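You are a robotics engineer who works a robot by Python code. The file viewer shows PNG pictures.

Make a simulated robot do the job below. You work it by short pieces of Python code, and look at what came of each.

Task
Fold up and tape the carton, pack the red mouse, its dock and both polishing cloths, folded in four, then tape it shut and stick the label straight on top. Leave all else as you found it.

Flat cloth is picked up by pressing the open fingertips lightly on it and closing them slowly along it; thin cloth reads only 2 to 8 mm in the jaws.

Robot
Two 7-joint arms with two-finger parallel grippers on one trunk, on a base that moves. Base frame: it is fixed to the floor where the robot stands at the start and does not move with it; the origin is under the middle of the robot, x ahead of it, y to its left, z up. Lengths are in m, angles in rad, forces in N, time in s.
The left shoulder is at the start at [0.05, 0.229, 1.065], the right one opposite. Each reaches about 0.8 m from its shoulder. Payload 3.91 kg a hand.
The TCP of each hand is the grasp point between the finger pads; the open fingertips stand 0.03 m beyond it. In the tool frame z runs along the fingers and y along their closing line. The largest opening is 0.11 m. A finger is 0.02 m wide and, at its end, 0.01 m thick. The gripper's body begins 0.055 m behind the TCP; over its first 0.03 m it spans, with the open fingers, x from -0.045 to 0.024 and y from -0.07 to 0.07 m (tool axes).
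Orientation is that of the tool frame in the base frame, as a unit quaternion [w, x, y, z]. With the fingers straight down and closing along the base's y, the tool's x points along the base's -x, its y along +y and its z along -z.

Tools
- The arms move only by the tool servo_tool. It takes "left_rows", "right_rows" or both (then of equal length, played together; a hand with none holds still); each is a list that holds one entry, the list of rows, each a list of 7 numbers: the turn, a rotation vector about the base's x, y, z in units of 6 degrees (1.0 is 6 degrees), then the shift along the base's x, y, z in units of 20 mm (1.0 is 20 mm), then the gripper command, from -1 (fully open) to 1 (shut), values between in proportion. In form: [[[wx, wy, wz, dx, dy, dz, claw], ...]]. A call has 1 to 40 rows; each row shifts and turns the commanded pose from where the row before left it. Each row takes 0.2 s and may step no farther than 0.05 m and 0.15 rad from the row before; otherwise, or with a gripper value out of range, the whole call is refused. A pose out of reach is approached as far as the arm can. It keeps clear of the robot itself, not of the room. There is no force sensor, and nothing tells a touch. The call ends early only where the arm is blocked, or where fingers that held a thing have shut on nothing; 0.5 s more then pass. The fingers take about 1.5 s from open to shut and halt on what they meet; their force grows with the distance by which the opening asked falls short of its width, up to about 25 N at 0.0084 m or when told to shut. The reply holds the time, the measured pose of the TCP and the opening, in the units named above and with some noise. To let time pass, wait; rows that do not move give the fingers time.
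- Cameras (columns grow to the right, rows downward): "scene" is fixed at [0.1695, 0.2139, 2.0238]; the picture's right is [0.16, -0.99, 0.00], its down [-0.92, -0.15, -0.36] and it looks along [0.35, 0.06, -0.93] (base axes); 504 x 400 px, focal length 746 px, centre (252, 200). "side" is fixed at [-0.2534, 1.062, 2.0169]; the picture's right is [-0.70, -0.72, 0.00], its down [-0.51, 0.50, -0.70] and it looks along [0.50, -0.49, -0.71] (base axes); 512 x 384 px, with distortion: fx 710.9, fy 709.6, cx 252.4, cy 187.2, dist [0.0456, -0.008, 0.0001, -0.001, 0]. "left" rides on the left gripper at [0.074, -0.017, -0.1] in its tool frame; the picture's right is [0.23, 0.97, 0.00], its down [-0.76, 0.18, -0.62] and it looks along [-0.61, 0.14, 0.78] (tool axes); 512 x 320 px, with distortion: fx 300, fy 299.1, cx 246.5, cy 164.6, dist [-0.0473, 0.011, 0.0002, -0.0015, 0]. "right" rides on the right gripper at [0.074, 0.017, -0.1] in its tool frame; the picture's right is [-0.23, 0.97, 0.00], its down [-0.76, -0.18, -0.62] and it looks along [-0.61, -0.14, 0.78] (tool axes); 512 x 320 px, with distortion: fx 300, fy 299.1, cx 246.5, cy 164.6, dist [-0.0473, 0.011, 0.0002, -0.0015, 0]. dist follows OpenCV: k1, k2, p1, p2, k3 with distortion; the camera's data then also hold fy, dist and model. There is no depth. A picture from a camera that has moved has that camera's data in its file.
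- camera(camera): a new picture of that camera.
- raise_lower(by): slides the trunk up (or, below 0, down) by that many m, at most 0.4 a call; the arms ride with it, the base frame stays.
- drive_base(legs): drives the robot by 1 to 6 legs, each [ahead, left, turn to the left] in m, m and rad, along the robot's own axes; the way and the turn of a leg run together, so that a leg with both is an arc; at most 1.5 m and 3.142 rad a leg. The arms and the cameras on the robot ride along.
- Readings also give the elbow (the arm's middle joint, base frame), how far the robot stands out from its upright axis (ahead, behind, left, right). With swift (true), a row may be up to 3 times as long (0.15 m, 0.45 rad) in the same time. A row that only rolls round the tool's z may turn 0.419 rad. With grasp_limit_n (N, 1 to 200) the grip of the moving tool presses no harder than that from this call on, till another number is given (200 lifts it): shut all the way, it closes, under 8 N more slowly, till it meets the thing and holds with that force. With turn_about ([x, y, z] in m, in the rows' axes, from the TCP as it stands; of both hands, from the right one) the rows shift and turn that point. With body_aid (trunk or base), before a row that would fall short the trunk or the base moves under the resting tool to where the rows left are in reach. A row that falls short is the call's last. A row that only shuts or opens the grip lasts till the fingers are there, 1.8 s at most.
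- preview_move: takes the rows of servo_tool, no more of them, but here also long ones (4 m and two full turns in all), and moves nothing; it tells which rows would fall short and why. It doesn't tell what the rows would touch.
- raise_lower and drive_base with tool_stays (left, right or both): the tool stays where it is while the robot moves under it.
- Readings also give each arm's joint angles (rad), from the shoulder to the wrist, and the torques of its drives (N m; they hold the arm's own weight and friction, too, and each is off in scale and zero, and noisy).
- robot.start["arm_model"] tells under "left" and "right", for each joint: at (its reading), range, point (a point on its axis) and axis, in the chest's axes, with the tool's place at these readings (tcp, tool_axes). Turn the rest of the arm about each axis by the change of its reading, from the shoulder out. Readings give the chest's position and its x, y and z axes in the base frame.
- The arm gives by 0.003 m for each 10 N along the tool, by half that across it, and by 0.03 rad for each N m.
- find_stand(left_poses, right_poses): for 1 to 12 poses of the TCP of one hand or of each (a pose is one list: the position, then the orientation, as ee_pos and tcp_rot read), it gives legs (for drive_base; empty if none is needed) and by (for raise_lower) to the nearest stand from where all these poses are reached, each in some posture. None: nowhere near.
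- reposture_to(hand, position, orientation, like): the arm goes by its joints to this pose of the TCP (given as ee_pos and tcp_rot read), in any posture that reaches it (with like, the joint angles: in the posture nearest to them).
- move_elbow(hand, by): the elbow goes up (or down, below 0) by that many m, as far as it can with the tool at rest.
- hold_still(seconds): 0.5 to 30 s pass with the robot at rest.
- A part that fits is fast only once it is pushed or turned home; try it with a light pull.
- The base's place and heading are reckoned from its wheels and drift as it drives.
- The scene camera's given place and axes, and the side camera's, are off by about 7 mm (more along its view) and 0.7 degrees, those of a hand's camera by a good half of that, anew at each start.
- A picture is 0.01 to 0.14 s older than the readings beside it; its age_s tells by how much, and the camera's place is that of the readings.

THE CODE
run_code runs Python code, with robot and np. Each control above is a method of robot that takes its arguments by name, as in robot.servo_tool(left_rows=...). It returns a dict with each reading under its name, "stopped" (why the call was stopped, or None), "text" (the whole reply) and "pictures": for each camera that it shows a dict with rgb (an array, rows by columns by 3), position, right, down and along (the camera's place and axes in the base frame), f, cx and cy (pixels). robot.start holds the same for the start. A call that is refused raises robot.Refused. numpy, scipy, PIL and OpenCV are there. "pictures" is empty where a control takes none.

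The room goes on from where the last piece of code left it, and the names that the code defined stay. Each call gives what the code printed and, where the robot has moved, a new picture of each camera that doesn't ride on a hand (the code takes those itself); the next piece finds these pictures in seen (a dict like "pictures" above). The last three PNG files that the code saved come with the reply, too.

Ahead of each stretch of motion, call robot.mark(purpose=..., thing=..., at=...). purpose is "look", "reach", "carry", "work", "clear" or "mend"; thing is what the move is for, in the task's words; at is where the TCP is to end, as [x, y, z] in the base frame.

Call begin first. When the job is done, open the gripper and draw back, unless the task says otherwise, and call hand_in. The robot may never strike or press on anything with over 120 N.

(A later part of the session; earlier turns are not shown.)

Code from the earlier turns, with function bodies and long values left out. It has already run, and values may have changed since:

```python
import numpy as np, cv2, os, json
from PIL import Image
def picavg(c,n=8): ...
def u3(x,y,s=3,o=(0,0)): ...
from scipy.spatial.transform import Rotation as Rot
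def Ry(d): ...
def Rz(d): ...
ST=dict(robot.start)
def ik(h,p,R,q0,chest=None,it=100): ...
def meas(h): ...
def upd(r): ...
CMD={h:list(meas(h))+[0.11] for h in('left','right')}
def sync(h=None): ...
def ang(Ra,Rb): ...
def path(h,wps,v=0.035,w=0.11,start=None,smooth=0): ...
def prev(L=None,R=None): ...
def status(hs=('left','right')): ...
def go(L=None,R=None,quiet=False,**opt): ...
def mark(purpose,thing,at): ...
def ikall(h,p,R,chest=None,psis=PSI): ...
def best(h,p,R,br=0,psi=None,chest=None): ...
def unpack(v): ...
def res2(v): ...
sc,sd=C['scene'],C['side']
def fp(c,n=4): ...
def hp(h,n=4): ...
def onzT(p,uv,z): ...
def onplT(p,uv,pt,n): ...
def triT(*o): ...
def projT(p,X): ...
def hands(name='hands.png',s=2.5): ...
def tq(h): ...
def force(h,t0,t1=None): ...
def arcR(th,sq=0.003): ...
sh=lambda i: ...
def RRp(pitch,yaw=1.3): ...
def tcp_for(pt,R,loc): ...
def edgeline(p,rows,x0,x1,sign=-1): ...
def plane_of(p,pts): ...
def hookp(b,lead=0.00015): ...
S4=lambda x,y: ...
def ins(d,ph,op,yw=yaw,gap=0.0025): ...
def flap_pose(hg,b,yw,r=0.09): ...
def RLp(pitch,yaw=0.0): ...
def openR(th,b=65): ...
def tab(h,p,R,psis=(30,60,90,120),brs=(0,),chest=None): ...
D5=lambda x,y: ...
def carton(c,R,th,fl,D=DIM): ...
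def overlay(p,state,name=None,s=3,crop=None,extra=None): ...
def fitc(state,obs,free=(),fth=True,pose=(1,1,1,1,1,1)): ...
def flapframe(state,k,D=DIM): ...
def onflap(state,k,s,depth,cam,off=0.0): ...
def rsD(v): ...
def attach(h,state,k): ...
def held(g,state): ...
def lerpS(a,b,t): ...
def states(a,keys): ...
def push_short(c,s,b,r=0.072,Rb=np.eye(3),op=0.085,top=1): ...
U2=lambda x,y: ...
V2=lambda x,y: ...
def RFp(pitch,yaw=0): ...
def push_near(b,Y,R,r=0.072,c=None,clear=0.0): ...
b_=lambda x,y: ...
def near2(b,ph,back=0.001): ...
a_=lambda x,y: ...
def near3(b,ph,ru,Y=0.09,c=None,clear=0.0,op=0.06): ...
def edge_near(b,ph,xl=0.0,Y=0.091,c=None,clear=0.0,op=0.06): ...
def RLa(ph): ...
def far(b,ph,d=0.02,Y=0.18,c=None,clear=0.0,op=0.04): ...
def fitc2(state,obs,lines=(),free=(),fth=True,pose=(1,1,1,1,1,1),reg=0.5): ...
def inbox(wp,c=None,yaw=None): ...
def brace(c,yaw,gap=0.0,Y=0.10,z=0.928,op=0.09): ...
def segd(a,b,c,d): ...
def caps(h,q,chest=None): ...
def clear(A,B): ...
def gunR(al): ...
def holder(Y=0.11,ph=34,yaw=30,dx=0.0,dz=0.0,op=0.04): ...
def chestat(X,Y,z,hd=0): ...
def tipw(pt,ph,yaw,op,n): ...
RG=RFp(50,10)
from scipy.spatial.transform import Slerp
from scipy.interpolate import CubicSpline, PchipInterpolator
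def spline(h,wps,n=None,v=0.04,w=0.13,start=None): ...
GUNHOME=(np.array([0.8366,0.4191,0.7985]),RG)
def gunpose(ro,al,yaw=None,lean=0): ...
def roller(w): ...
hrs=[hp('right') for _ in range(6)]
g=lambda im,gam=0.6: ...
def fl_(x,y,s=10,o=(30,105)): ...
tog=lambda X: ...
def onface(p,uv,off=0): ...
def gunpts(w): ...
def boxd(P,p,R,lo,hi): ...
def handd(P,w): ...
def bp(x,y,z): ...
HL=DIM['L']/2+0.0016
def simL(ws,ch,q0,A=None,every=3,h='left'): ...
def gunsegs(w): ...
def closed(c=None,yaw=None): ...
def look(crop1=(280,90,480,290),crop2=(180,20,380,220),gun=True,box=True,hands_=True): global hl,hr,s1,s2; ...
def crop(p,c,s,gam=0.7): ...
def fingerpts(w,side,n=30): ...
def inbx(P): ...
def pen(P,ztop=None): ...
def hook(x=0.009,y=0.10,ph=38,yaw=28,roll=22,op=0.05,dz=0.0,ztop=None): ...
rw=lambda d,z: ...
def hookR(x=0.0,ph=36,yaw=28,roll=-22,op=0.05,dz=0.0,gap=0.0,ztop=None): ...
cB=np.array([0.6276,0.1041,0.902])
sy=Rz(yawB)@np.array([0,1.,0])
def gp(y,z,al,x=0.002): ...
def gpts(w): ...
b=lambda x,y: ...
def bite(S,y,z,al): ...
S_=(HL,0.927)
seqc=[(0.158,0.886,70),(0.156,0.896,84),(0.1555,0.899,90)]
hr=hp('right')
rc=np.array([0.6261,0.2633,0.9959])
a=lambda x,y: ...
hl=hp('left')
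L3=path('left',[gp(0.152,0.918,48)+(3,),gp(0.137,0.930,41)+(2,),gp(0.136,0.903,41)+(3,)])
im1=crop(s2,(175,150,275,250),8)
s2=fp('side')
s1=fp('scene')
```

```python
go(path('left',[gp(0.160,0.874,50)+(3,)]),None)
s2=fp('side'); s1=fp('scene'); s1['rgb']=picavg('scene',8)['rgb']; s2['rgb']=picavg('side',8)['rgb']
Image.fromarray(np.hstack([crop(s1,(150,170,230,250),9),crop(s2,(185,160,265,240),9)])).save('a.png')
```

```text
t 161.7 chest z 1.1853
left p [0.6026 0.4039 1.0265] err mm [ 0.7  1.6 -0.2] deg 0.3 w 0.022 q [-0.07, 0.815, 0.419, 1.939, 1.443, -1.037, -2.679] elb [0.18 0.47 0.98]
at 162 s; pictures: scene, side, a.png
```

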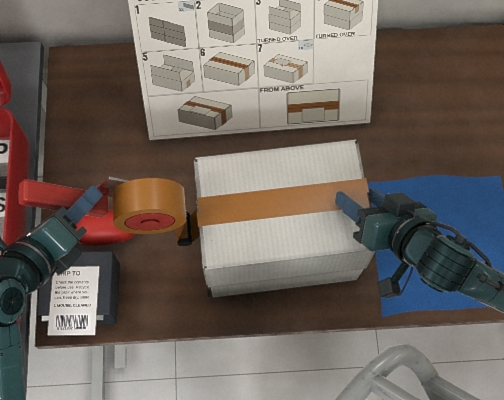

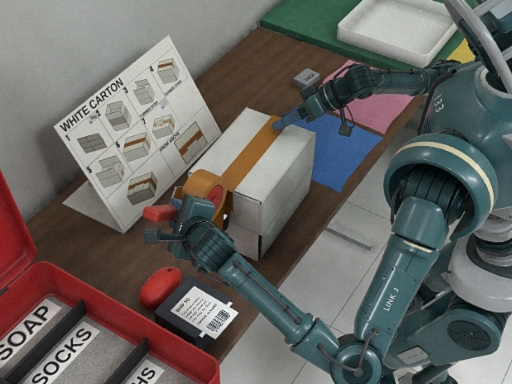

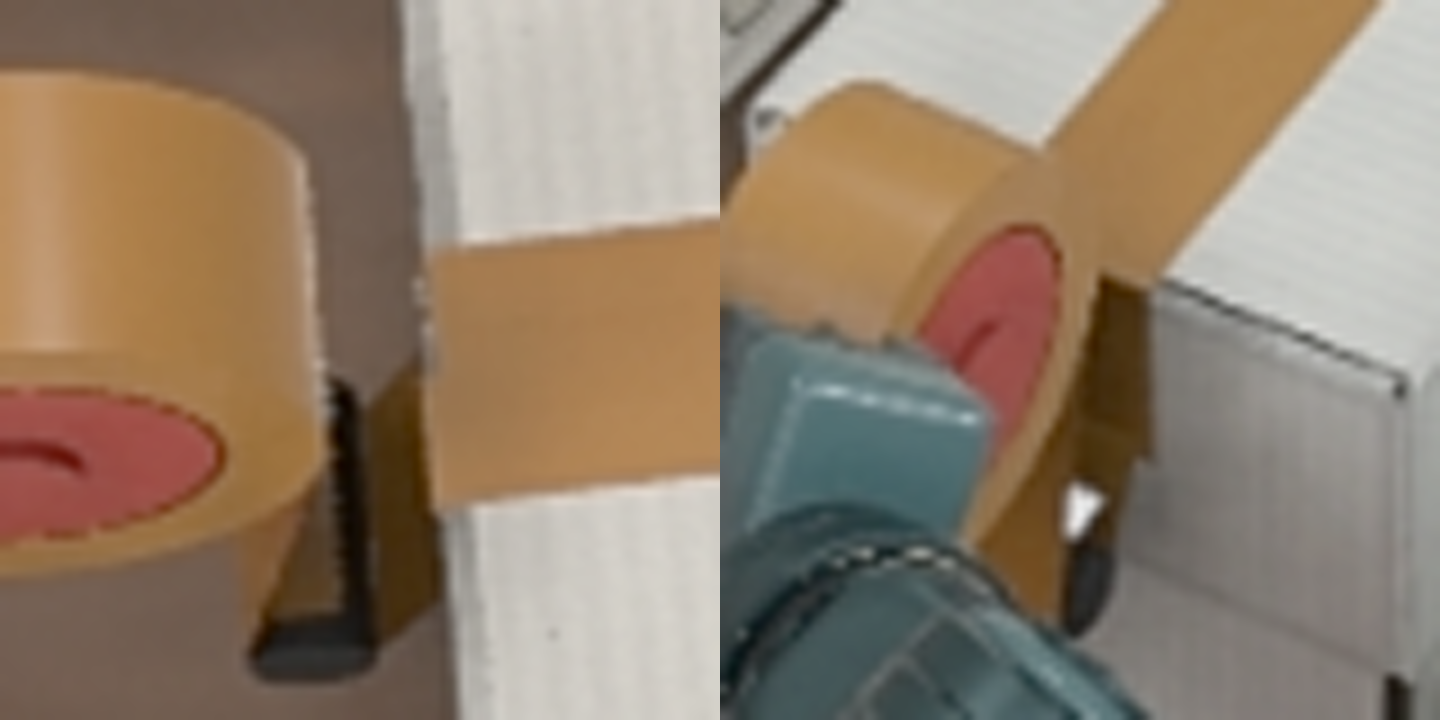

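```python
go(path('left',[gp(0.147,0.892,57)+(2,),gp(0.135,0.892,57.5)+(2,)]),None); print(inbx(roller(meas('left'))))
hl=hp('left'); im0=overlay(hl,None,None,2)
go(path('left',[gp(0.135,0.886,59)+(2,)]),None); print(inbx(roller(meas('left'))))
s1=fp('scene'); im1=crop(s1,(150,170,230,250),8)
go(path('left',[gp(0.156,0.886,50)+(3,)]),None)
s2=fp('side'); s1=fp('scene'); s1['rgb']=picavg('scene',8)['rgb']; s2['rgb']=picavg('side',8)['rgb']
Image.fromarray(np.hstack([im1,crop(s1,(150,170,230,250),8),crop(s2,(185,160,265,240),8)])).save('a.png'); Image.fromarray(im0).save('b.png')
```

```text
t 163.0 chest z 1.1842
left p [0.6056 0.3597 1.0618] err mm [0.3 3.3 0.2] deg 1.1 w 0.0221 q [0.038, 0.918, 0.286, 2.103, 1.23, -1.072, -2.421] elb [0.2  0.49 1.  ]
[0.0038 0.1413 0.8902]
t 163.9 chest z 1.1842
left p [0.6059 0.3565 1.0618] err mm [0.4 4.7 3.2] deg 0.7 w 0.0221 q [0.049, 0.927, 0.267, 2.11, 1.213, -1.072, -2.41] elb [0.2  0.49 1.  ]
[0.0038 0.1413 0.8881]
t 164.9 chest z 1.1841
left p [0.6023 0.3997 1.0385] err mm [ 0.   1.3 -0.2] deg 0.4 w 0.022 q [-0.061, 0.84, 0.419, 1.963, 1.443, -1.035, -2.623] elb [0.18 0.48 0.98]
at 165 s; pictures: scene, side, a.png, b.png
```

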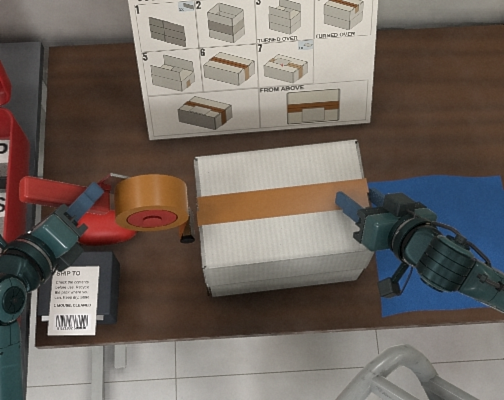

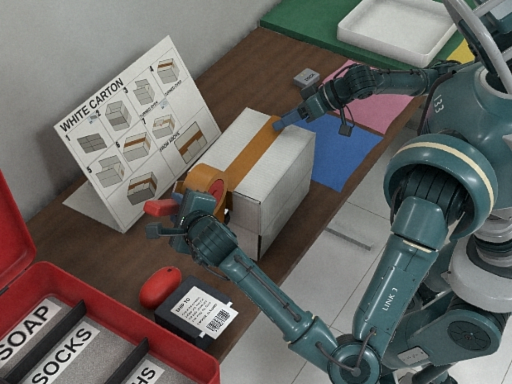

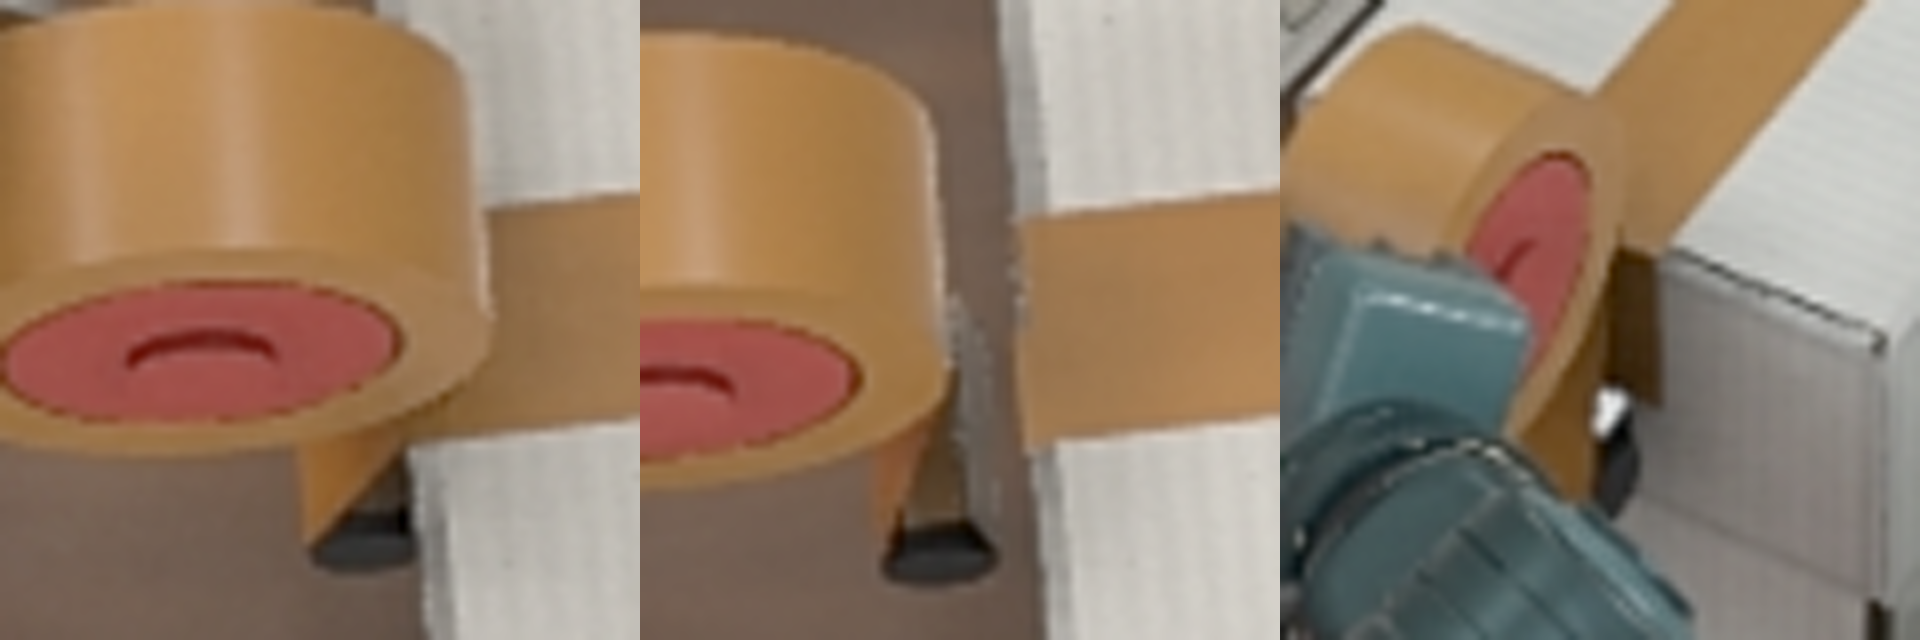

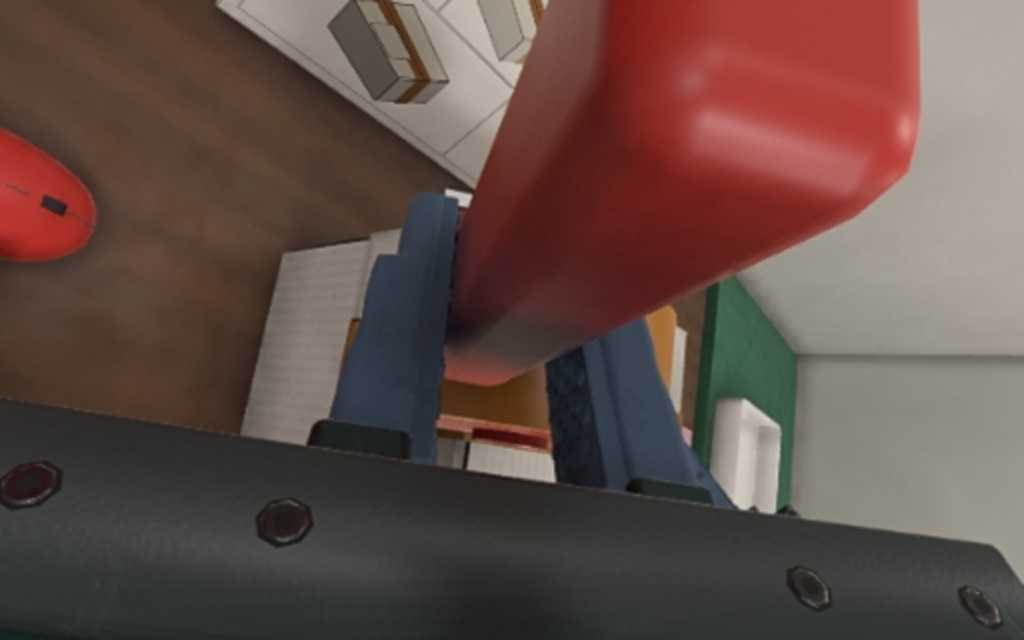

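```python
def flipw(h,phi,th,c,yaw,sq=0.0,op=0.08):
    """box centre c, turned by phi about its long axis; th: the hand's tilt about the line of its fingertips"""
    s=1 if h=='left' else -1; Rb=Rz(yaw)@Ry(phi); R=Rb@RFp(th,-90*s); e=-0.01 if th>=0 else 0.01
    return (tcp_for(np.array(c)+Rb@np.array([0,s*(HL-sq),-e]),R,[e,0,0.03]),R,op)
ch=chestat(0.1245,0.009,1.085,0.35)
for sg in(1,-1):
  for h in('left','right'):
    print('==',sg,h)
    for ph,th,z in((0,28,0.9025),(45,14,0.96),(90,0,0.965),(135,-14,0.93),(180,-30,0.814)):
        w=flipw(h,sg*ph,th,[0.625,0.095,z],0); o=ikall(h,w[0],w[1],ch,np.radians([45,65,85,105])); o=o[o[:,1]==0]
        print(ph,np.round(o[:,9],2),np.round(o[2,2:9],2),np.round(o[2,10:],2))
tab('left',GUNHOME[0],RG,(60,90),chest=ch)
```

```text
== 1 left
0 [ 0.44  0.59  0.28 -0.07] [ 1.35  1.06 -1.49  1.38  2.58 -1.23 -1.54] [0.34 0.5  1.05]
45 [ 0.28  0.25 -0.04 -0.22] [ 1.36  0.93 -1.5   1.12  2.9  -1.54 -0.92] [0.37 0.48 1.04]
90 [ 0.42  0.11 -0.21 -0.02] [ 1.23  1.04 -1.44  1.29  3.07 -1.34 -0.21] [0.34 0.5  1.03]
135 [ 0.63  0.31 -0.05 -0.12] [ 1.16  1.16 -1.39  1.48  2.91 -1.06  0.63] [0.3  0.52 1.03]
180 [0.47 0.66 0.37 0.  ] [ 1.12  0.98 -1.39  1.28  2.49 -1.19  1.48] [0.34 0.49 1.01]
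== 1 right
0 [0.69 0.84 0.49 0.04] [ 1.31  0.82 -1.45  1.59  2.37 -0.87 -1.21] [ 0.4  -0.43  1.03]
45 [ 0.64  0.39  0.03 -0.2 ] [ 1.33  0.75 -1.46  1.38  2.83 -1.1  -0.79] [ 0.41 -0.41  1.03]
90 [ 0.62  0.26 -0.17  0.06] [ 1.22  0.84 -1.44  1.54  3.03 -0.87 -0.18] [ 0.39 -0.44  1.01]
135 [ 0.8   0.59  0.09 -0.01] [ 1.19  0.92 -1.43  1.72  2.77 -0.59  0.79] [ 0.37 -0.45  1.01]
180 [0.74 0.9  0.55 0.08] [ 1.15  0.76 -1.45  1.48  2.32 -0.84  1.79] [ 0.4  -0.42  0.99]
== -1 left
0 [ 0.44  0.59  0.28 -0.07] [ 1.35  1.06 -1.49  1.38  2.58 -1.23 -1.54] [0.34 0.5  1.05]
45 [ 0.61  0.3  -0.07 -0.1 ] [ 1.27  1.19 -1.45  1.52  2.93 -1.05 -2.46] [0.3  0.52 1.05]
90 [ 0.04 -0.14 -0.21 -0.02] [ 1.23  1.04 -1.44  1.29  3.07 -1.34  2.93] [0.34 0.5  1.03]
135 [ 0.27  0.28 -0.01 -0.24] [ 1.28  0.91 -1.47  1.08  2.88 -1.55  2.18] [0.37 0.47 1.03]
180 [0.47 0.66 0.37 0.  ] [ 1.12  0.98 -1.39  1.28  2.49 -1.19  1.48] [0.34 0.49 1.01]
== -1 right
0 [0.69 0.84 0.49 0.04] [ 1.31  0.82 -1.45  1.59  2.37 -0.87 -1.21] [ 0.4  -0.43  1.03]
45 [ 0.76  0.61  0.11 -0.02] [ 1.26  0.94 -1.44  1.75  2.75 -0.58 -2.26] [ 0.37 -0.46  1.03]
90 [ 0.19 -0.03 -0.17  0.06] [ 1.22  0.84 -1.44  1.54  3.03 -0.87  2.96] [ 0.39 -0.44  1.01]
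135 [ 0.34  0.4   0.04 -0.22] [ 1.27  0.73 -1.46  1.35  2.82 -1.11  2.3 ] [ 0.41 -0.41  1.01]
180 [0.74 0.9  0.55 0.08] [ 1.15  0.76 -1.45  1.48  2.32 -0.84  1.79] [ 0.4  -0.42  0.99]
   left psi 60.0 br 0 [ 1.11  0.58 -0.97  0.74  0.87 -0.82  0.31] m 0.70 [0.42 0.4  0.98]
   left psi 90.0 br 0 [ 1.32  0.63 -1.58  0.74  1.26 -0.66  0.45] m 0.70 [0.43 0.41 1.02]
at 165 s; pictures: none, as the robot has not moved
```

```python
def cardd(P):
    # distance to the leaning card
    t=np.clip(((P[:,0]-0.838)*0.147+(P[:,2]-0.76)*0.265)/(0.147**2+0.265**2),0,1)
    Q=np.stack([0.838+0.147*t,np.clip(P[:,1],-0.083,0.34),0.76+0.265*t],1); return np.linalg.norm(P-Q,axis=1).min()
cur=CMD['left']; mid=Slerp([0,1],Rot.from_matrix([cur[1],RG]))([0.08,0.55]).as_matrix()
L1=spline('left',[([0.615,0.425,1.11],mid[0],0),([0.67,0.43,1.14],mid[1],0),([0.75,0.425,1.04],RG,0)],w=0.135)
print(len(L1),'box',max(pen(gunpts(w)) for w in L1),'card',min(cardd(gunpts(w)) for w in L1))
cF=np.array([cB[0],cB[1]-0.001,0.9025]); yawF=3.4
pre=flipw('right',0,28,cF+[0,0,0.10],yawF,sq=-0.04)
c=CMD['right']
R1=spline('right',[(c[0]-0.012*sy+[0,0,0.02],c[1],0.055),(pre[0]+[-0.01,0.005,-0.005],Slerp([0,1],Rot.from_matrix([c[1],pre[1]]))(0.6).as_matrix(),0.07),pre],n=len(L1)//2+2)
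print(len(R1),max(max(pen(fingerpts(r,1)),pen(fingerpts(r,-1))) for r in R1[1:]))
prev(L1,R1)
mark('carry','tape gun',GUNHOME[0]); go(L1,R1)
r=upd(robot.raise_lower(by=-0.10)); sync(); CMD['left'][2]=0.0; CMD['right'][2]=0.08; status()
look(crop1=(170,100,430,320),crop2=(150,60,370,280),gun=False,box=False)
```

```text
21 box -0.010795091445974236 card 0.07095829643783644
12 -0.027830365212207164
every row is in reach
t 169.7 chest z 1.1845
left p [0.7503 0.4258 1.0399] err mm [ 0.3  0.8 -0.1] deg 0.5 w 0.022 q [0.799, 0.48, -0.019, 1.463, 0.375, -1.567, 0.101] elb [0.39 0.38 1.01]
right p [ 0.6406 -0.0992  1.0203] err mm [1.  0.8 2.5] deg 0.4 w 0.0803 q [0.929, 0.688, -0.801, 1.473, 2.009, -1.281, -1.121] elb [ 0.39 -0.4   1.05]
left p [0.7499 0.4251 0.94  ] err mm [0. 0. 0.] deg 0.0 w 0.022 q [0.799, 0.475, -0.017, 1.463, 0.363, -1.571, 0.096] elb [0.39 0.38 0.91]
right p [ 0.641  -0.0988  0.9217] err mm [0. 0. 0.] deg 0.0 w 0.0803 q [0.941, 0.695, -0.822, 1.47, 2.023, -1.271, -1.127] elb [ 0.39 -0.4   0.95]
at 172 s; pictures: scene, side, a.png, b.png
```

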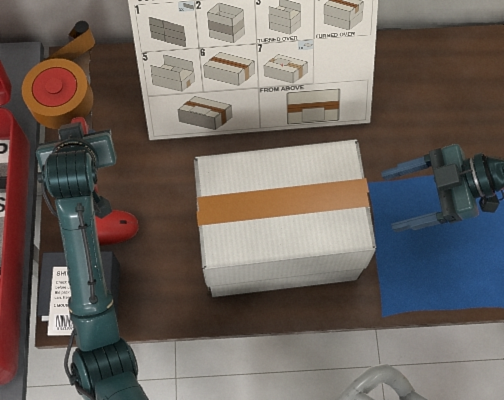

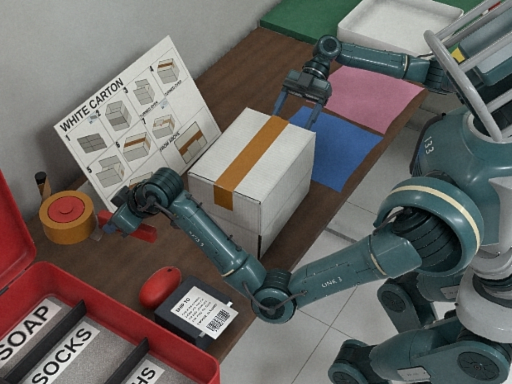

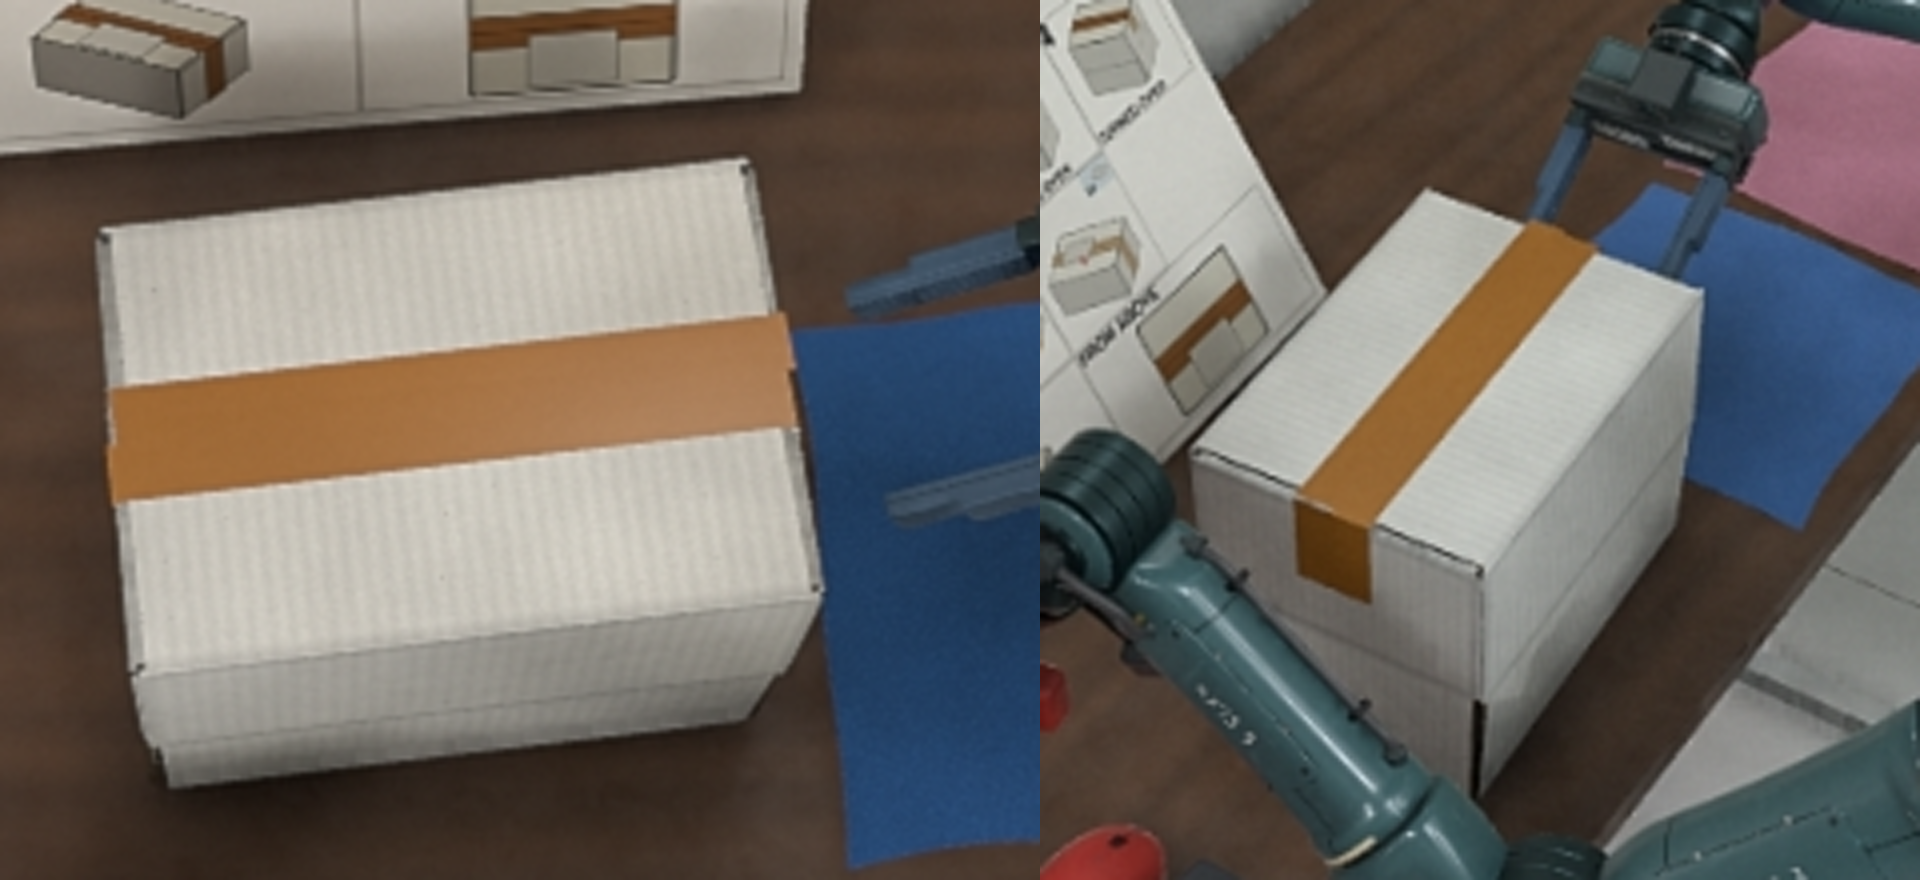

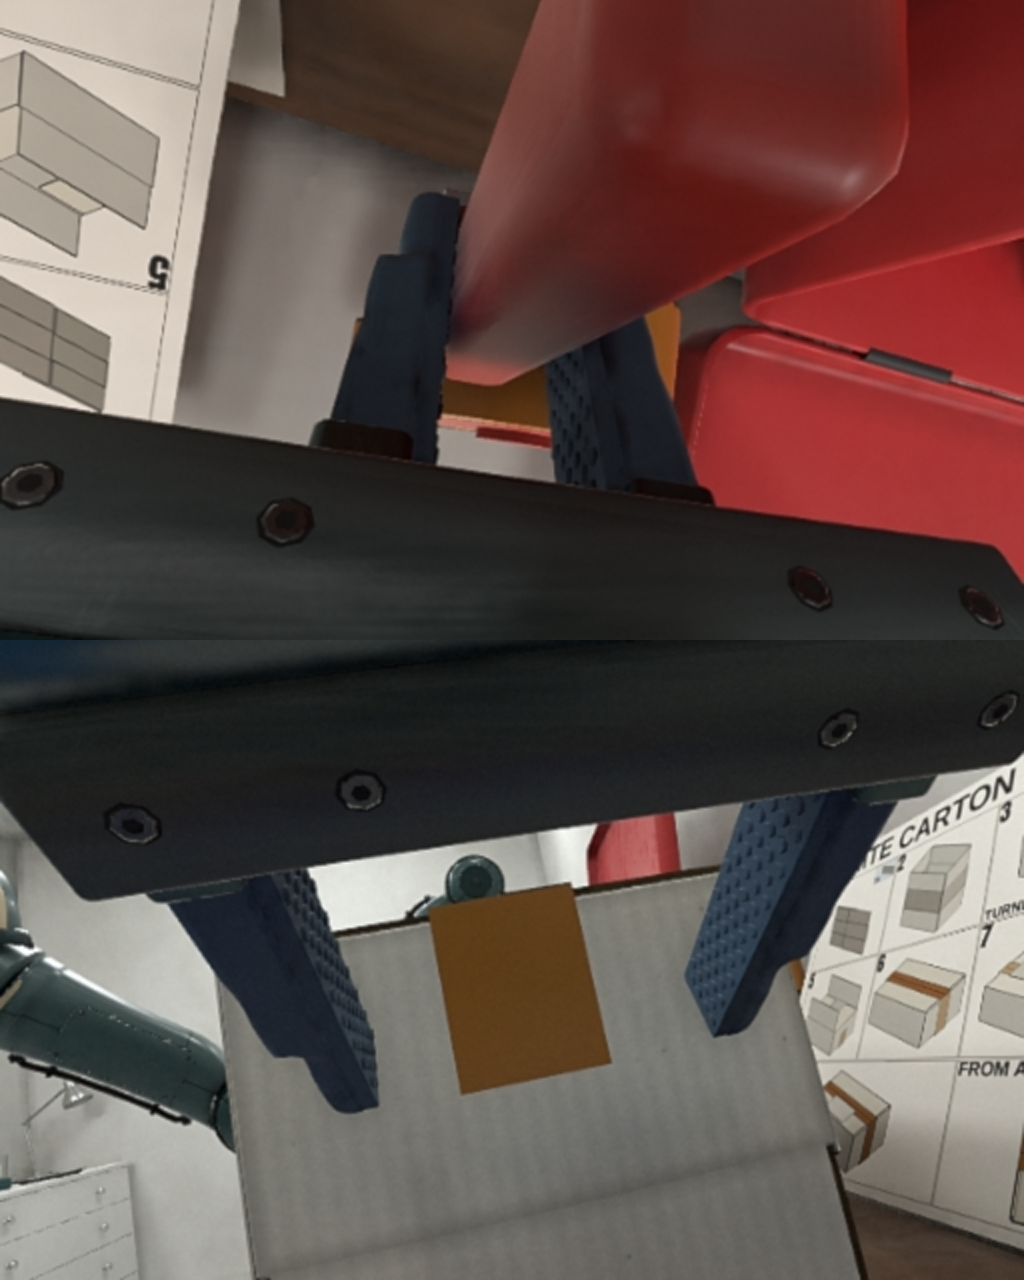

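```python
GH=GUNHOME[0]+[0.0005,0,0]
L1=spline('left',[(GH+[-0.022,0,0.06],RG,0),(GH+[-0.002,0,0.015],RG,0)],v=0.035); L1+=path('left',[(GH+[0,0,-0.001],RG,0,2)],start=L1[-1])
simL(L1,None,ST['left_joint angles'],None,every=2)
mark('carry','tape gun',GH); go(L1,None)
s1=fp('scene'); Image.fromarray(np.hstack([crop(sc,(30,15,170,190),4,1),crop(s1,(30,15,170,190),4,1)])).save('a.png'); overlay(hp('left'),None,'b.png',2);
```

```text
0 [0.772 0.422 0.918] [ 0.82  0.44 -0.04  1.35  0.34 -1.48  0.09] m 0.53 e 0.0000 [0.4  0.37 0.91] 
2 [0.809 0.419 0.869] [ 0.86  0.39 -0.08  1.11  0.3  -1.28  0.06] m 0.73 e 0.0000 [0.41 0.36 0.91] 
4 [0.835 0.419 0.814] [ 0.92  0.34 -0.11  0.84  0.29 -1.06  0.02] m 0.74 e 0.0000 [0.42 0.34 0.92] 
6 [0.837 0.419 0.798] [ 0.92  0.33 -0.11  0.78  0.29 -1.    0.01] m 0.74 e 0.0002 [0.42 0.34 0.92] 
t 174.0 chest z 1.0859
left p [0.8377 0.4204 0.797 ] err mm [ 0.6  1.3 -0.5] deg 0.4 w 0.022 q [0.923, 0.335, -0.105, 0.766, 0.291, -1.002, -0.007] elb [0.42 0.34 0.92]
at 174 s; pictures: scene, side, a.png, b.png
```

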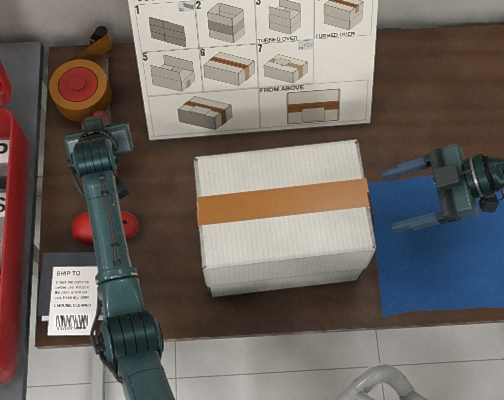

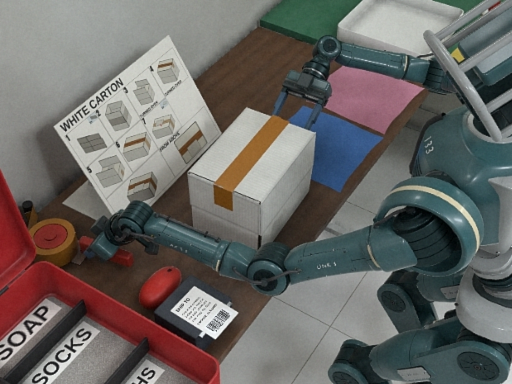

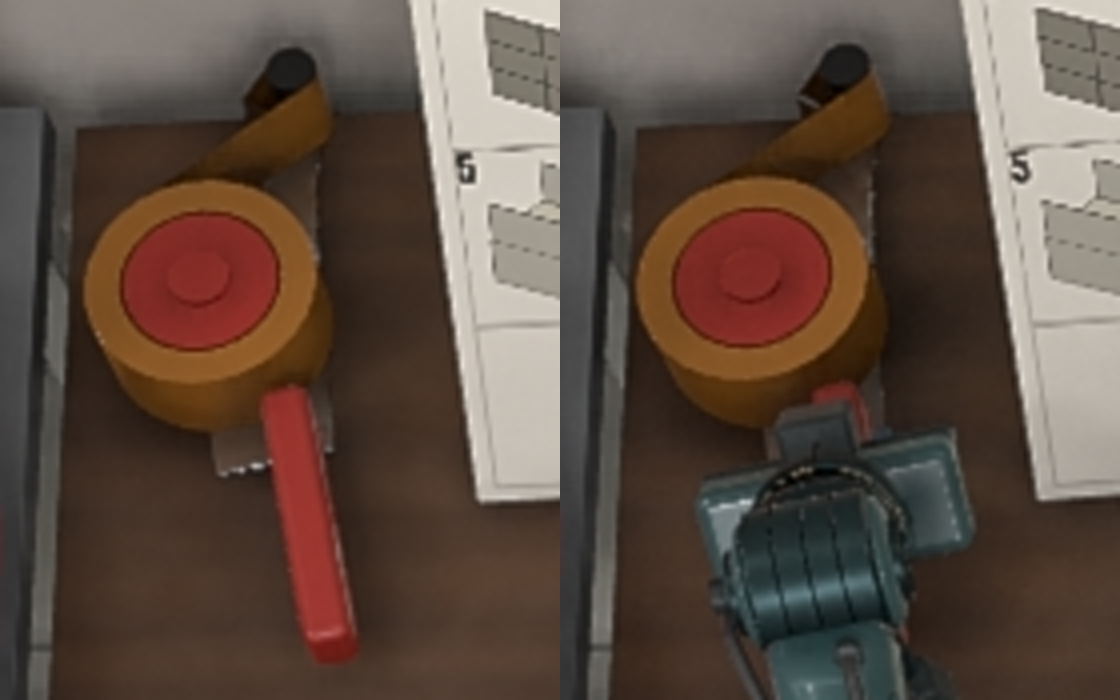

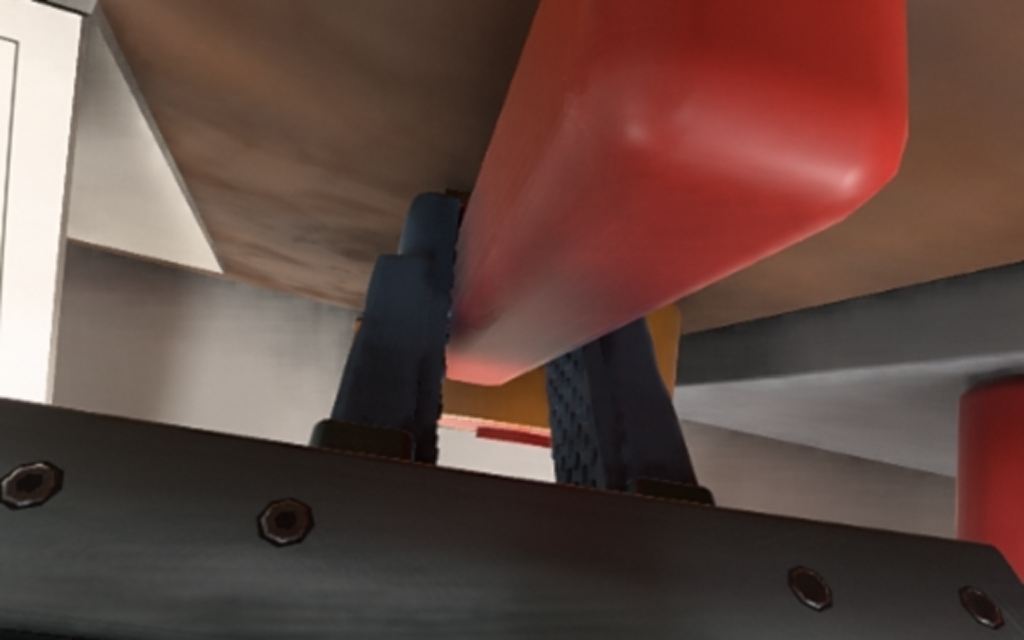

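```python
s1=fp('scene'); s2=fp('side')
a=lambda x,y:u3(x,y,4,(170,100)); b=lambda x,y:u3(x-1040,y,4,(150,60))
obs=[(s1,'B+Dh',a(741,160)),(s1,'B+Ah',a(106,229)),(s1,'C+Ah',a(143,673)),(s1,'C+Dh',a(812,593)),(s1,'C-At',a(169,787)),(s1,'C-Dt',a(748,718)),(s2,'B+Ah',b(1197,449)),(s2,'B+Dh',b(1427,189)),(s2,'C+Dh',b(1700,290)),(s2,'C+Ah',b(1481,565))]
stt=fitc2(closed(),obs,[],pose=(1,1,0,0,0,1))
cB=stt[0].copy(); yawB=float(Rot.from_matrix(stt[1]).as_euler('xyz',degrees=True)[2]); thB=stt[2]
yawF=yawB-(90-thB); cF=np.array([cB[0],cB[1],0.9025]); print(yawF)
preL=flipw('left',0,28,cF,yawF,sq=-0.02); preR=flipw('right',0,28,cF,yawF,sq=-0.02)
mid=Slerp([0,1],Rot.from_matrix([RG,preL[1]]))([0.45]).as_matrix()
L1=[(CMD['left'][0],RG,0.05)]; L1+=spline('left',[(GH+[-0.012,-0.002,0.035],RG,0.052),(GH+[-0.05,-0.01,0.10],RG,0.06),([0.70,0.36,0.935],mid[0],0.08),preL],start=L1[0])
simL(L1,None,ST['left_joint angles'],None,every=2); prev(L1,None)
```

```text
c [0.627  0.1056 0.902 ] rot [0.  0.  4.1] th 89.0 {'A+': 90.0, 'D+': 90.0, 'B+': 90.0, 'C+': 90.0} res [0.4 0.4 1.3 0.6 1.6 2.  1.3 0.3 0.9 0.7] lines []
3.0399054788751423
0 [0.837 0.419 0.798] [ 0.92  0.33 -0.11  0.78  0.28 -1.01  0.01] m 0.73 e 0.0000 [0.42 0.34 0.92] 
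2 [0.807 0.414 0.872] [ 0.85  0.39 -0.08  1.14  0.3  -1.3   0.07] m 0.71 e 0.0001 [0.41 0.36 0.91] 
4 [0.771 0.403 0.909] [ 0.78  0.44 -0.03  1.38  0.43 -1.44 -0.  ] m 0.56 e 0.0000 [0.39 0.37 0.9 ] 
6 [0.742 0.388 0.925] [ 0.7   0.48  0.06  1.51  0.66 -1.5  -0.19] m 0.51 e 0.0000 [0.37 0.39 0.89] 
8 [0.716 0.371 0.933] [ 0.65  0.51  0.12  1.57  0.88 -1.55 -0.37] m 0.45 e 0.0000 [0.36 0.39 0.88] 
10 [0.692 0.354 0.935] [ 0.61  0.52  0.18  1.58  1.08 -1.62 -0.56] m 0.39 e 0.0000 [0.35 0.4  0.88] 
12 [0.668 0.336 0.934] [ 0.59  0.52  0.2   1.56  1.26 -1.7  -0.74] m 0.31 e 0.0000 [0.34 0.4  0.87] 
14 [0.647 0.318 0.931] [ 0.59  0.51  0.2   1.51  1.4  -1.8  -0.91] m 0.21 e 0.0000 [0.34 0.4  0.87] 
16 [0.627 0.299 0.924] [ 0.6   0.49  0.17  1.46  1.51 -1.9  -1.07] m 0.10 e 0.0000 [0.35 0.39 0.87] 
17 [0.617 0.289 0.918] [ 0.6   0.48  0.15  1.42  1.56 -1.96 -1.16] m 0.05 e 0.0000 [0.35 0.39 0.87] 
every row is in reach
at 174 s; pictures: scene, side
```

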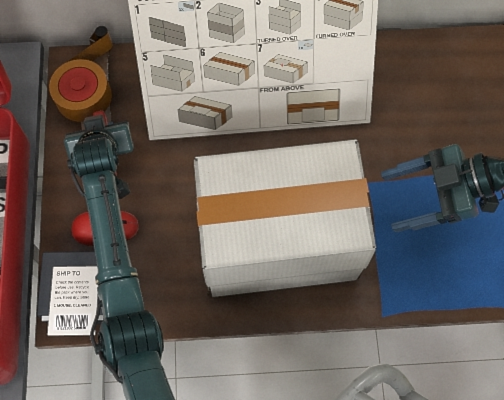

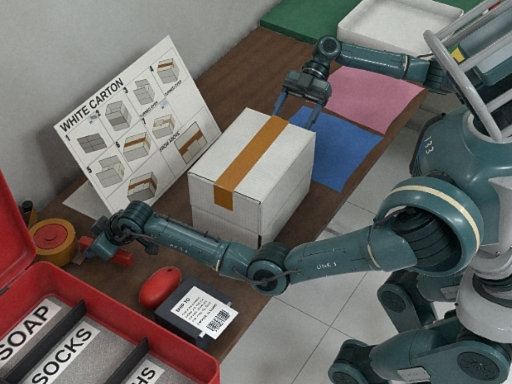

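```python
mark('clear','tape gun',GH+[-0.05,-0.01,0.10]); go(L1[:3],None,quiet=True)
mark('reach','carton',preL[0]); Lr=L1[3:]
go(Lr,[tuple(CMD['right'])]*(len(Lr)-4)+path('right',[preR+(4,)]))
look(crop1=(130,100,430,320),crop2=(130,60,370,280),gun=False,box=True)
```

```text
t 179.5 chest z 1.0856
left p [0.6181 0.2893 0.9173] err mm [ 0.7  0.5 -0.5] deg 0.3 w 0.0788 q [0.6, 0.649, -0.054, 1.412, 1.756, -1.784, -1.182] elb [0.33 0.43 0.89]
right p [ 0.636  -0.0784  0.9163] err mm [-0.7 -0.8 -1.5] deg 0.3 w 0.0803 q [0.935, 0.672, -0.846, 1.508, 1.984, -1.222, -1.082] elb [ 0.39 -0.4   0.95]
at 179 s; pictures: scene, side, b.png
```

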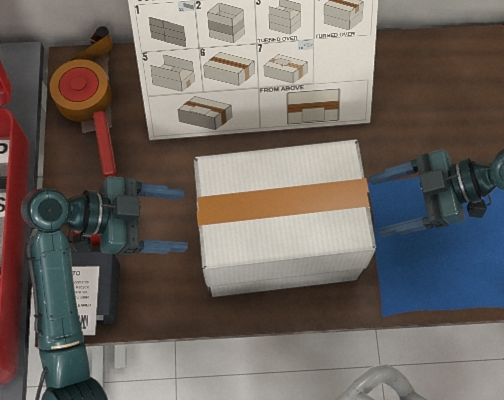

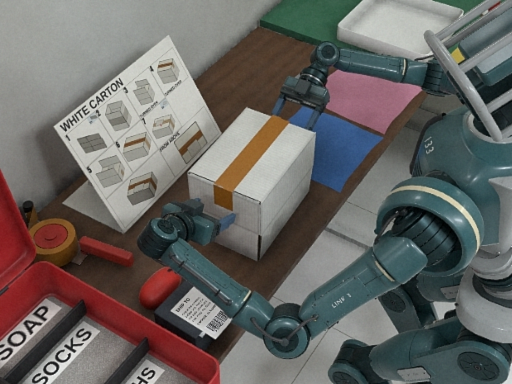

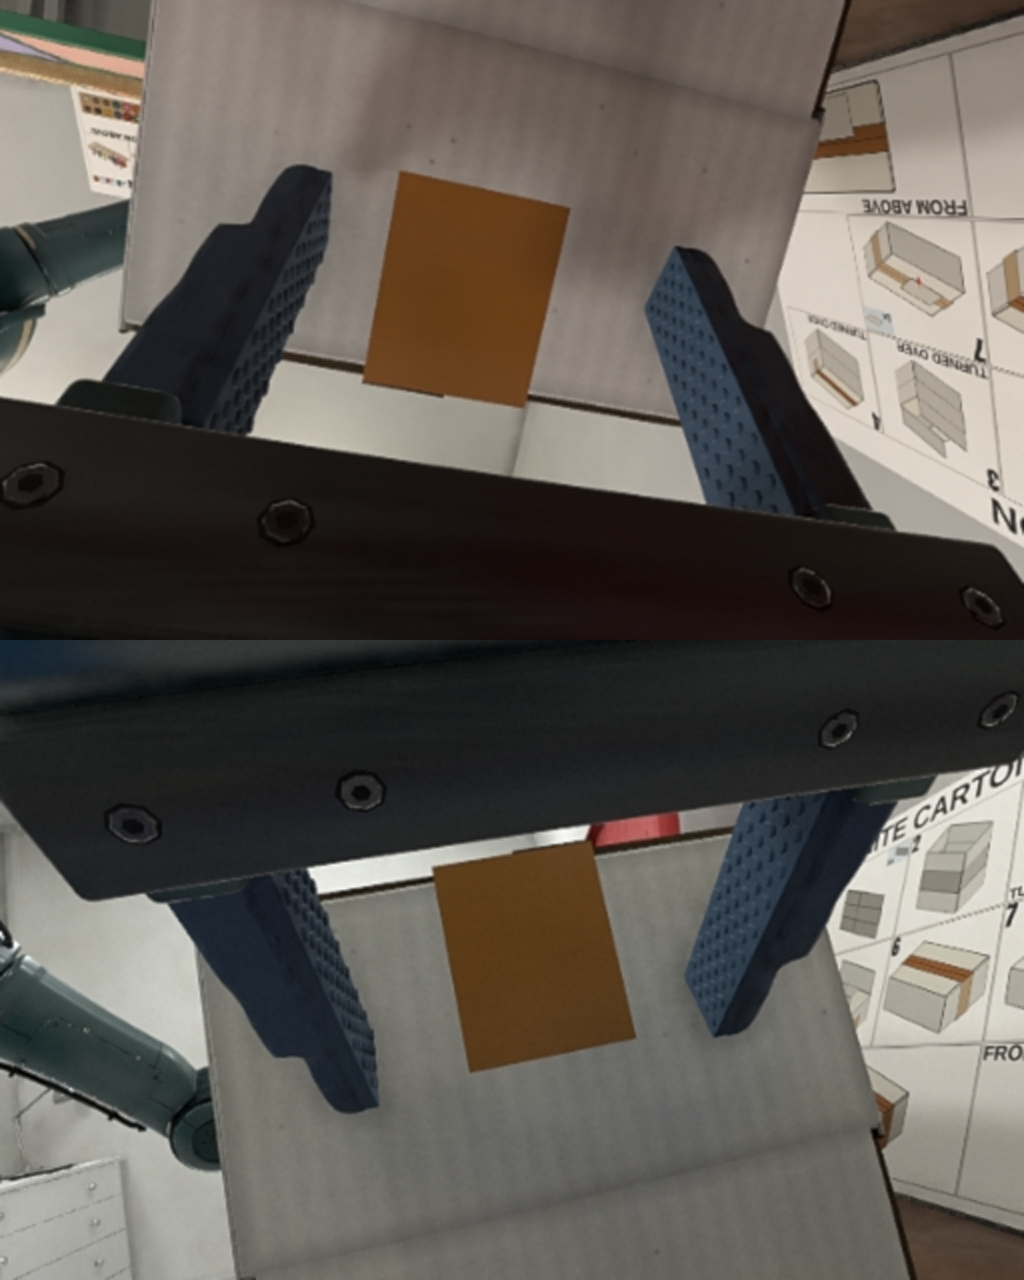

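```python
cE=np.array([0.625,0.102,0.8150])
def flippath(h,sq,ts):
    kp=np.array([0,0.1,0.3,0.5,0.7,0.88,1.0])
    ph=PchipInterpolator(kp,[0,6,50,98,148,178,180]); th=PchipInterpolator(kp,[28,26,13,0,-15,-29,-32]); z=PchipInterpolator(kp,[0.9025,0.93,0.955,0.945,0.905,0.85,cE[2]])
    return [flipw(h,float(ph(t)),float(th(t)),np.r_[cF[:2]+(cE[:2]-cF[:2])*t,float(z(t))],yawF*(1-t),sq) for t in ts]
ts=np.linspace(0,1,33)[1:]
FL=flippath('left',0.004,ts); FR=flippath('right',0.004,ts)
print(max(ang(a[1],b[1]) for a,b in zip(FL,FL[1:])))
def boxlow(t):
    kp=np.array([0,0.1,0.3,0.5,0.7,0.88,1.0]); ph=float(PchipInterpolator(kp,[0,6,50,98,148,178,180])(t)); z=float(PchipInterpolator(kp,[0.9025,0.93,0.955,0.945,0.905,0.85,cE[2]])(t))
    return z+min((Ry(ph)@[x,0,zz])[2] for x in(-0.095,0.095) for zz in(-0.1425,0.055))
print(np.round([boxlow(t) for t in ts],3))
for h,F,ps in(('left',FL,48),('right',FR,50)):
    q0=best(h,CMD[h][0],CMD[h][1],psi=ps); print(h,ik(h,CMD[h][0],CMD[h][1],q0)[2]); simL(F,None,q0,None,every=4,h=h)
```

```text
0.15066479079558098
[0.769 0.774 0.778 0.779 0.778 0.778 0.779 0.782 0.787 0.793 0.801 0.811 0.823 0.837 0.852 0.843 0.835 0.827 0.821 0.815 0.812 0.809 0.807 0.805 0.804 0.802
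 0.799 0.793 0.785 0.777 0.769 0.76 ]
left [0.3149 0.4825 0.9474]
0 [0.619 0.265 0.928] [ 0.72  0.89 -0.48  1.47  2.06 -1.48 -1.2 ] m 0.53 e 0.0000 [0.32 0.48 0.95] 
4 [0.623 0.265 0.952] [ 0.82  0.85 -0.51  1.35  2.16 -1.6  -1.  ] m 0.41 e 0.0000 [0.34 0.47 0.95] 
8 [0.626 0.265 0.96 ] [ 0.84  0.8  -0.55  1.19  2.36 -1.67 -0.59] m 0.34 e 0.0000 [0.35 0.46 0.95] 
12 [0.624 0.263 0.952] [ 0.76  0.83 -0.58  1.22  2.52 -1.56 -0.16] m 0.34 e 0.0000 [0.34 0.46 0.94] 
16 [0.621 0.262 0.942] [ 0.68  0.94 -0.64  1.35  2.63 -1.34  0.31] m 0.24 e 0.0000 [0.31 0.48 0.95] 
20 [0.619 0.263 0.92 ] [ 0.71  1.05 -0.78  1.46  2.61 -1.17  0.85] m 0.25 e 0.0000 [0.29 0.5  0.97] 
24 [0.621 0.263 0.893] [ 0.87  1.07 -0.97  1.45  2.46 -1.17  1.38] m 0.41 e 0.0000 [0.31 0.51 0.99] 
28 [0.624 0.262 0.859] [ 0.97  1.01 -1.09  1.36  2.33 -1.25  1.61] m 0.53 e 0.0001 [0.33 0.49 0.99] 
31 [0.625 0.261 0.832] [ 0.95  0.97 -1.11  1.32  2.29 -1.25  1.6 ] m 0.57 e 0.0001 [0.34 0.49 0.98] 
right [ 0.3901 -0.3808  0.9254]
0 [ 0.635 -0.054  0.928] [ 0.89  0.56 -0.71  1.52  1.85 -1.3  -0.98] m 0.71 e 0.0000 [ 0.4  -0.37  0.93] 
4 [ 0.637 -0.054  0.952] [ 0.93  0.53 -0.7   1.43  1.98 -1.37 -0.82] m 0.63 e 0.0000 [ 0.41 -0.36  0.93] 
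8 [ 0.638 -0.055  0.96 ] [ 0.9   0.49 -0.68  1.31  2.19 -1.4  -0.45] m 0.61 e 0.0000 [ 0.41 -0.35  0.92] 
12 [ 0.634 -0.055  0.952] [ 0.81  0.53 -0.69  1.37  2.32 -1.25 -0.03] m 0.55 e 0.0000 [ 0.39 -0.36  0.91] 
16 [ 0.629 -0.055  0.942] [ 0.75  0.64 -0.76  1.52  2.37 -1.01  0.48] m 0.49 e 0.0000 [ 0.37 -0.39  0.91] 
20 [ 0.624 -0.057  0.92 ] [ 0.82  0.77 -0.95  1.64  2.34 -0.79  1.1 ] m 0.52 e 0.0000 [ 0.36 -0.42  0.94] 
24 [ 0.624 -0.057  0.893] [ 1.02  0.81 -1.19  1.64  2.24 -0.78  1.68] m 0.62 e 0.0000 [ 0.38 -0.43  0.97] 
28 [ 0.626 -0.057  0.859] [ 1.11  0.76 -1.32  1.55  2.19 -0.87  1.92] m 0.67 e 0.0001 [ 0.4  -0.42  0.98] 
31 [ 0.625 -0.057  0.832] [ 1.1   0.74 -1.35  1.52  2.17 -0.86  1.91] m 0.70 e 0.0001 [ 0.4  -0.41  0.98]
at 179 s; pictures: none, as the robot has not moved
```

```python
mark('reach','carton',flipw('left',0,28,cF,yawF,0.004)[0])
r=upd(robot.move_elbow(hand='left',by=0.055))
def both(sq,n): return path('left',[flipw('left',0,28,cF,yawF,sq)+(n,)]),path('right',[flipw('right',0,28,cF,yawF,sq)+(n,)])
go(*both(-0.003,2)); tl=tq('left'); tr=tq('right')
go(*both(0.003,2)); print(np.round(force('left',tl),1),np.round(force('right',tr),1))
hl=hp('left'); hr=hp('right'); Image.fromarray(np.vstack([overlay(hl,None,None,2),overlay(hr,None,None,2)[::-1,::-1]])).save('b.png')
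```

```text
t 181.5 chest z 1.0847
left p [0.6186 0.2732 0.918 ] err mm [0.4 1.3 0.2] deg 0.1 w 0.0788 q [0.689, 0.887, -0.442, 1.452, 2.039, -1.497, -1.232] elb [0.32 0.48 0.94]
right p [ 0.6358 -0.0612  0.9163] err mm [-0.1 -0.5 -1.5] deg 0.2 w 0.0803 q [0.946, 0.639, -0.859, 1.513, 1.958, -1.201, -1.051] elb [ 0.4  -0.39  0.94]
t 182.1 chest z 1.0847
left p [0.6188 0.2722 0.9181] err mm [0.3 6.3 0.3] deg 0.2 w 0.0788 q [0.689, 0.887, -0.442, 1.457, 2.033, -1.492, -1.225] elb [0.32 0.48 0.94]
right p [ 0.6363 -0.0605  0.9166] err mm [ 0.7 -5.8 -1.2] deg 0.4 w 0.0803 q [0.946, 0.639, -0.86, 1.515, 1.951, -1.199, -1.044] elb [ 0.4  -0.39  0.94]
[-1.1 10.2 -0.1] [  0.3 -10.7   0.4]
at 182 s; pictures: scene, side, b.png
```

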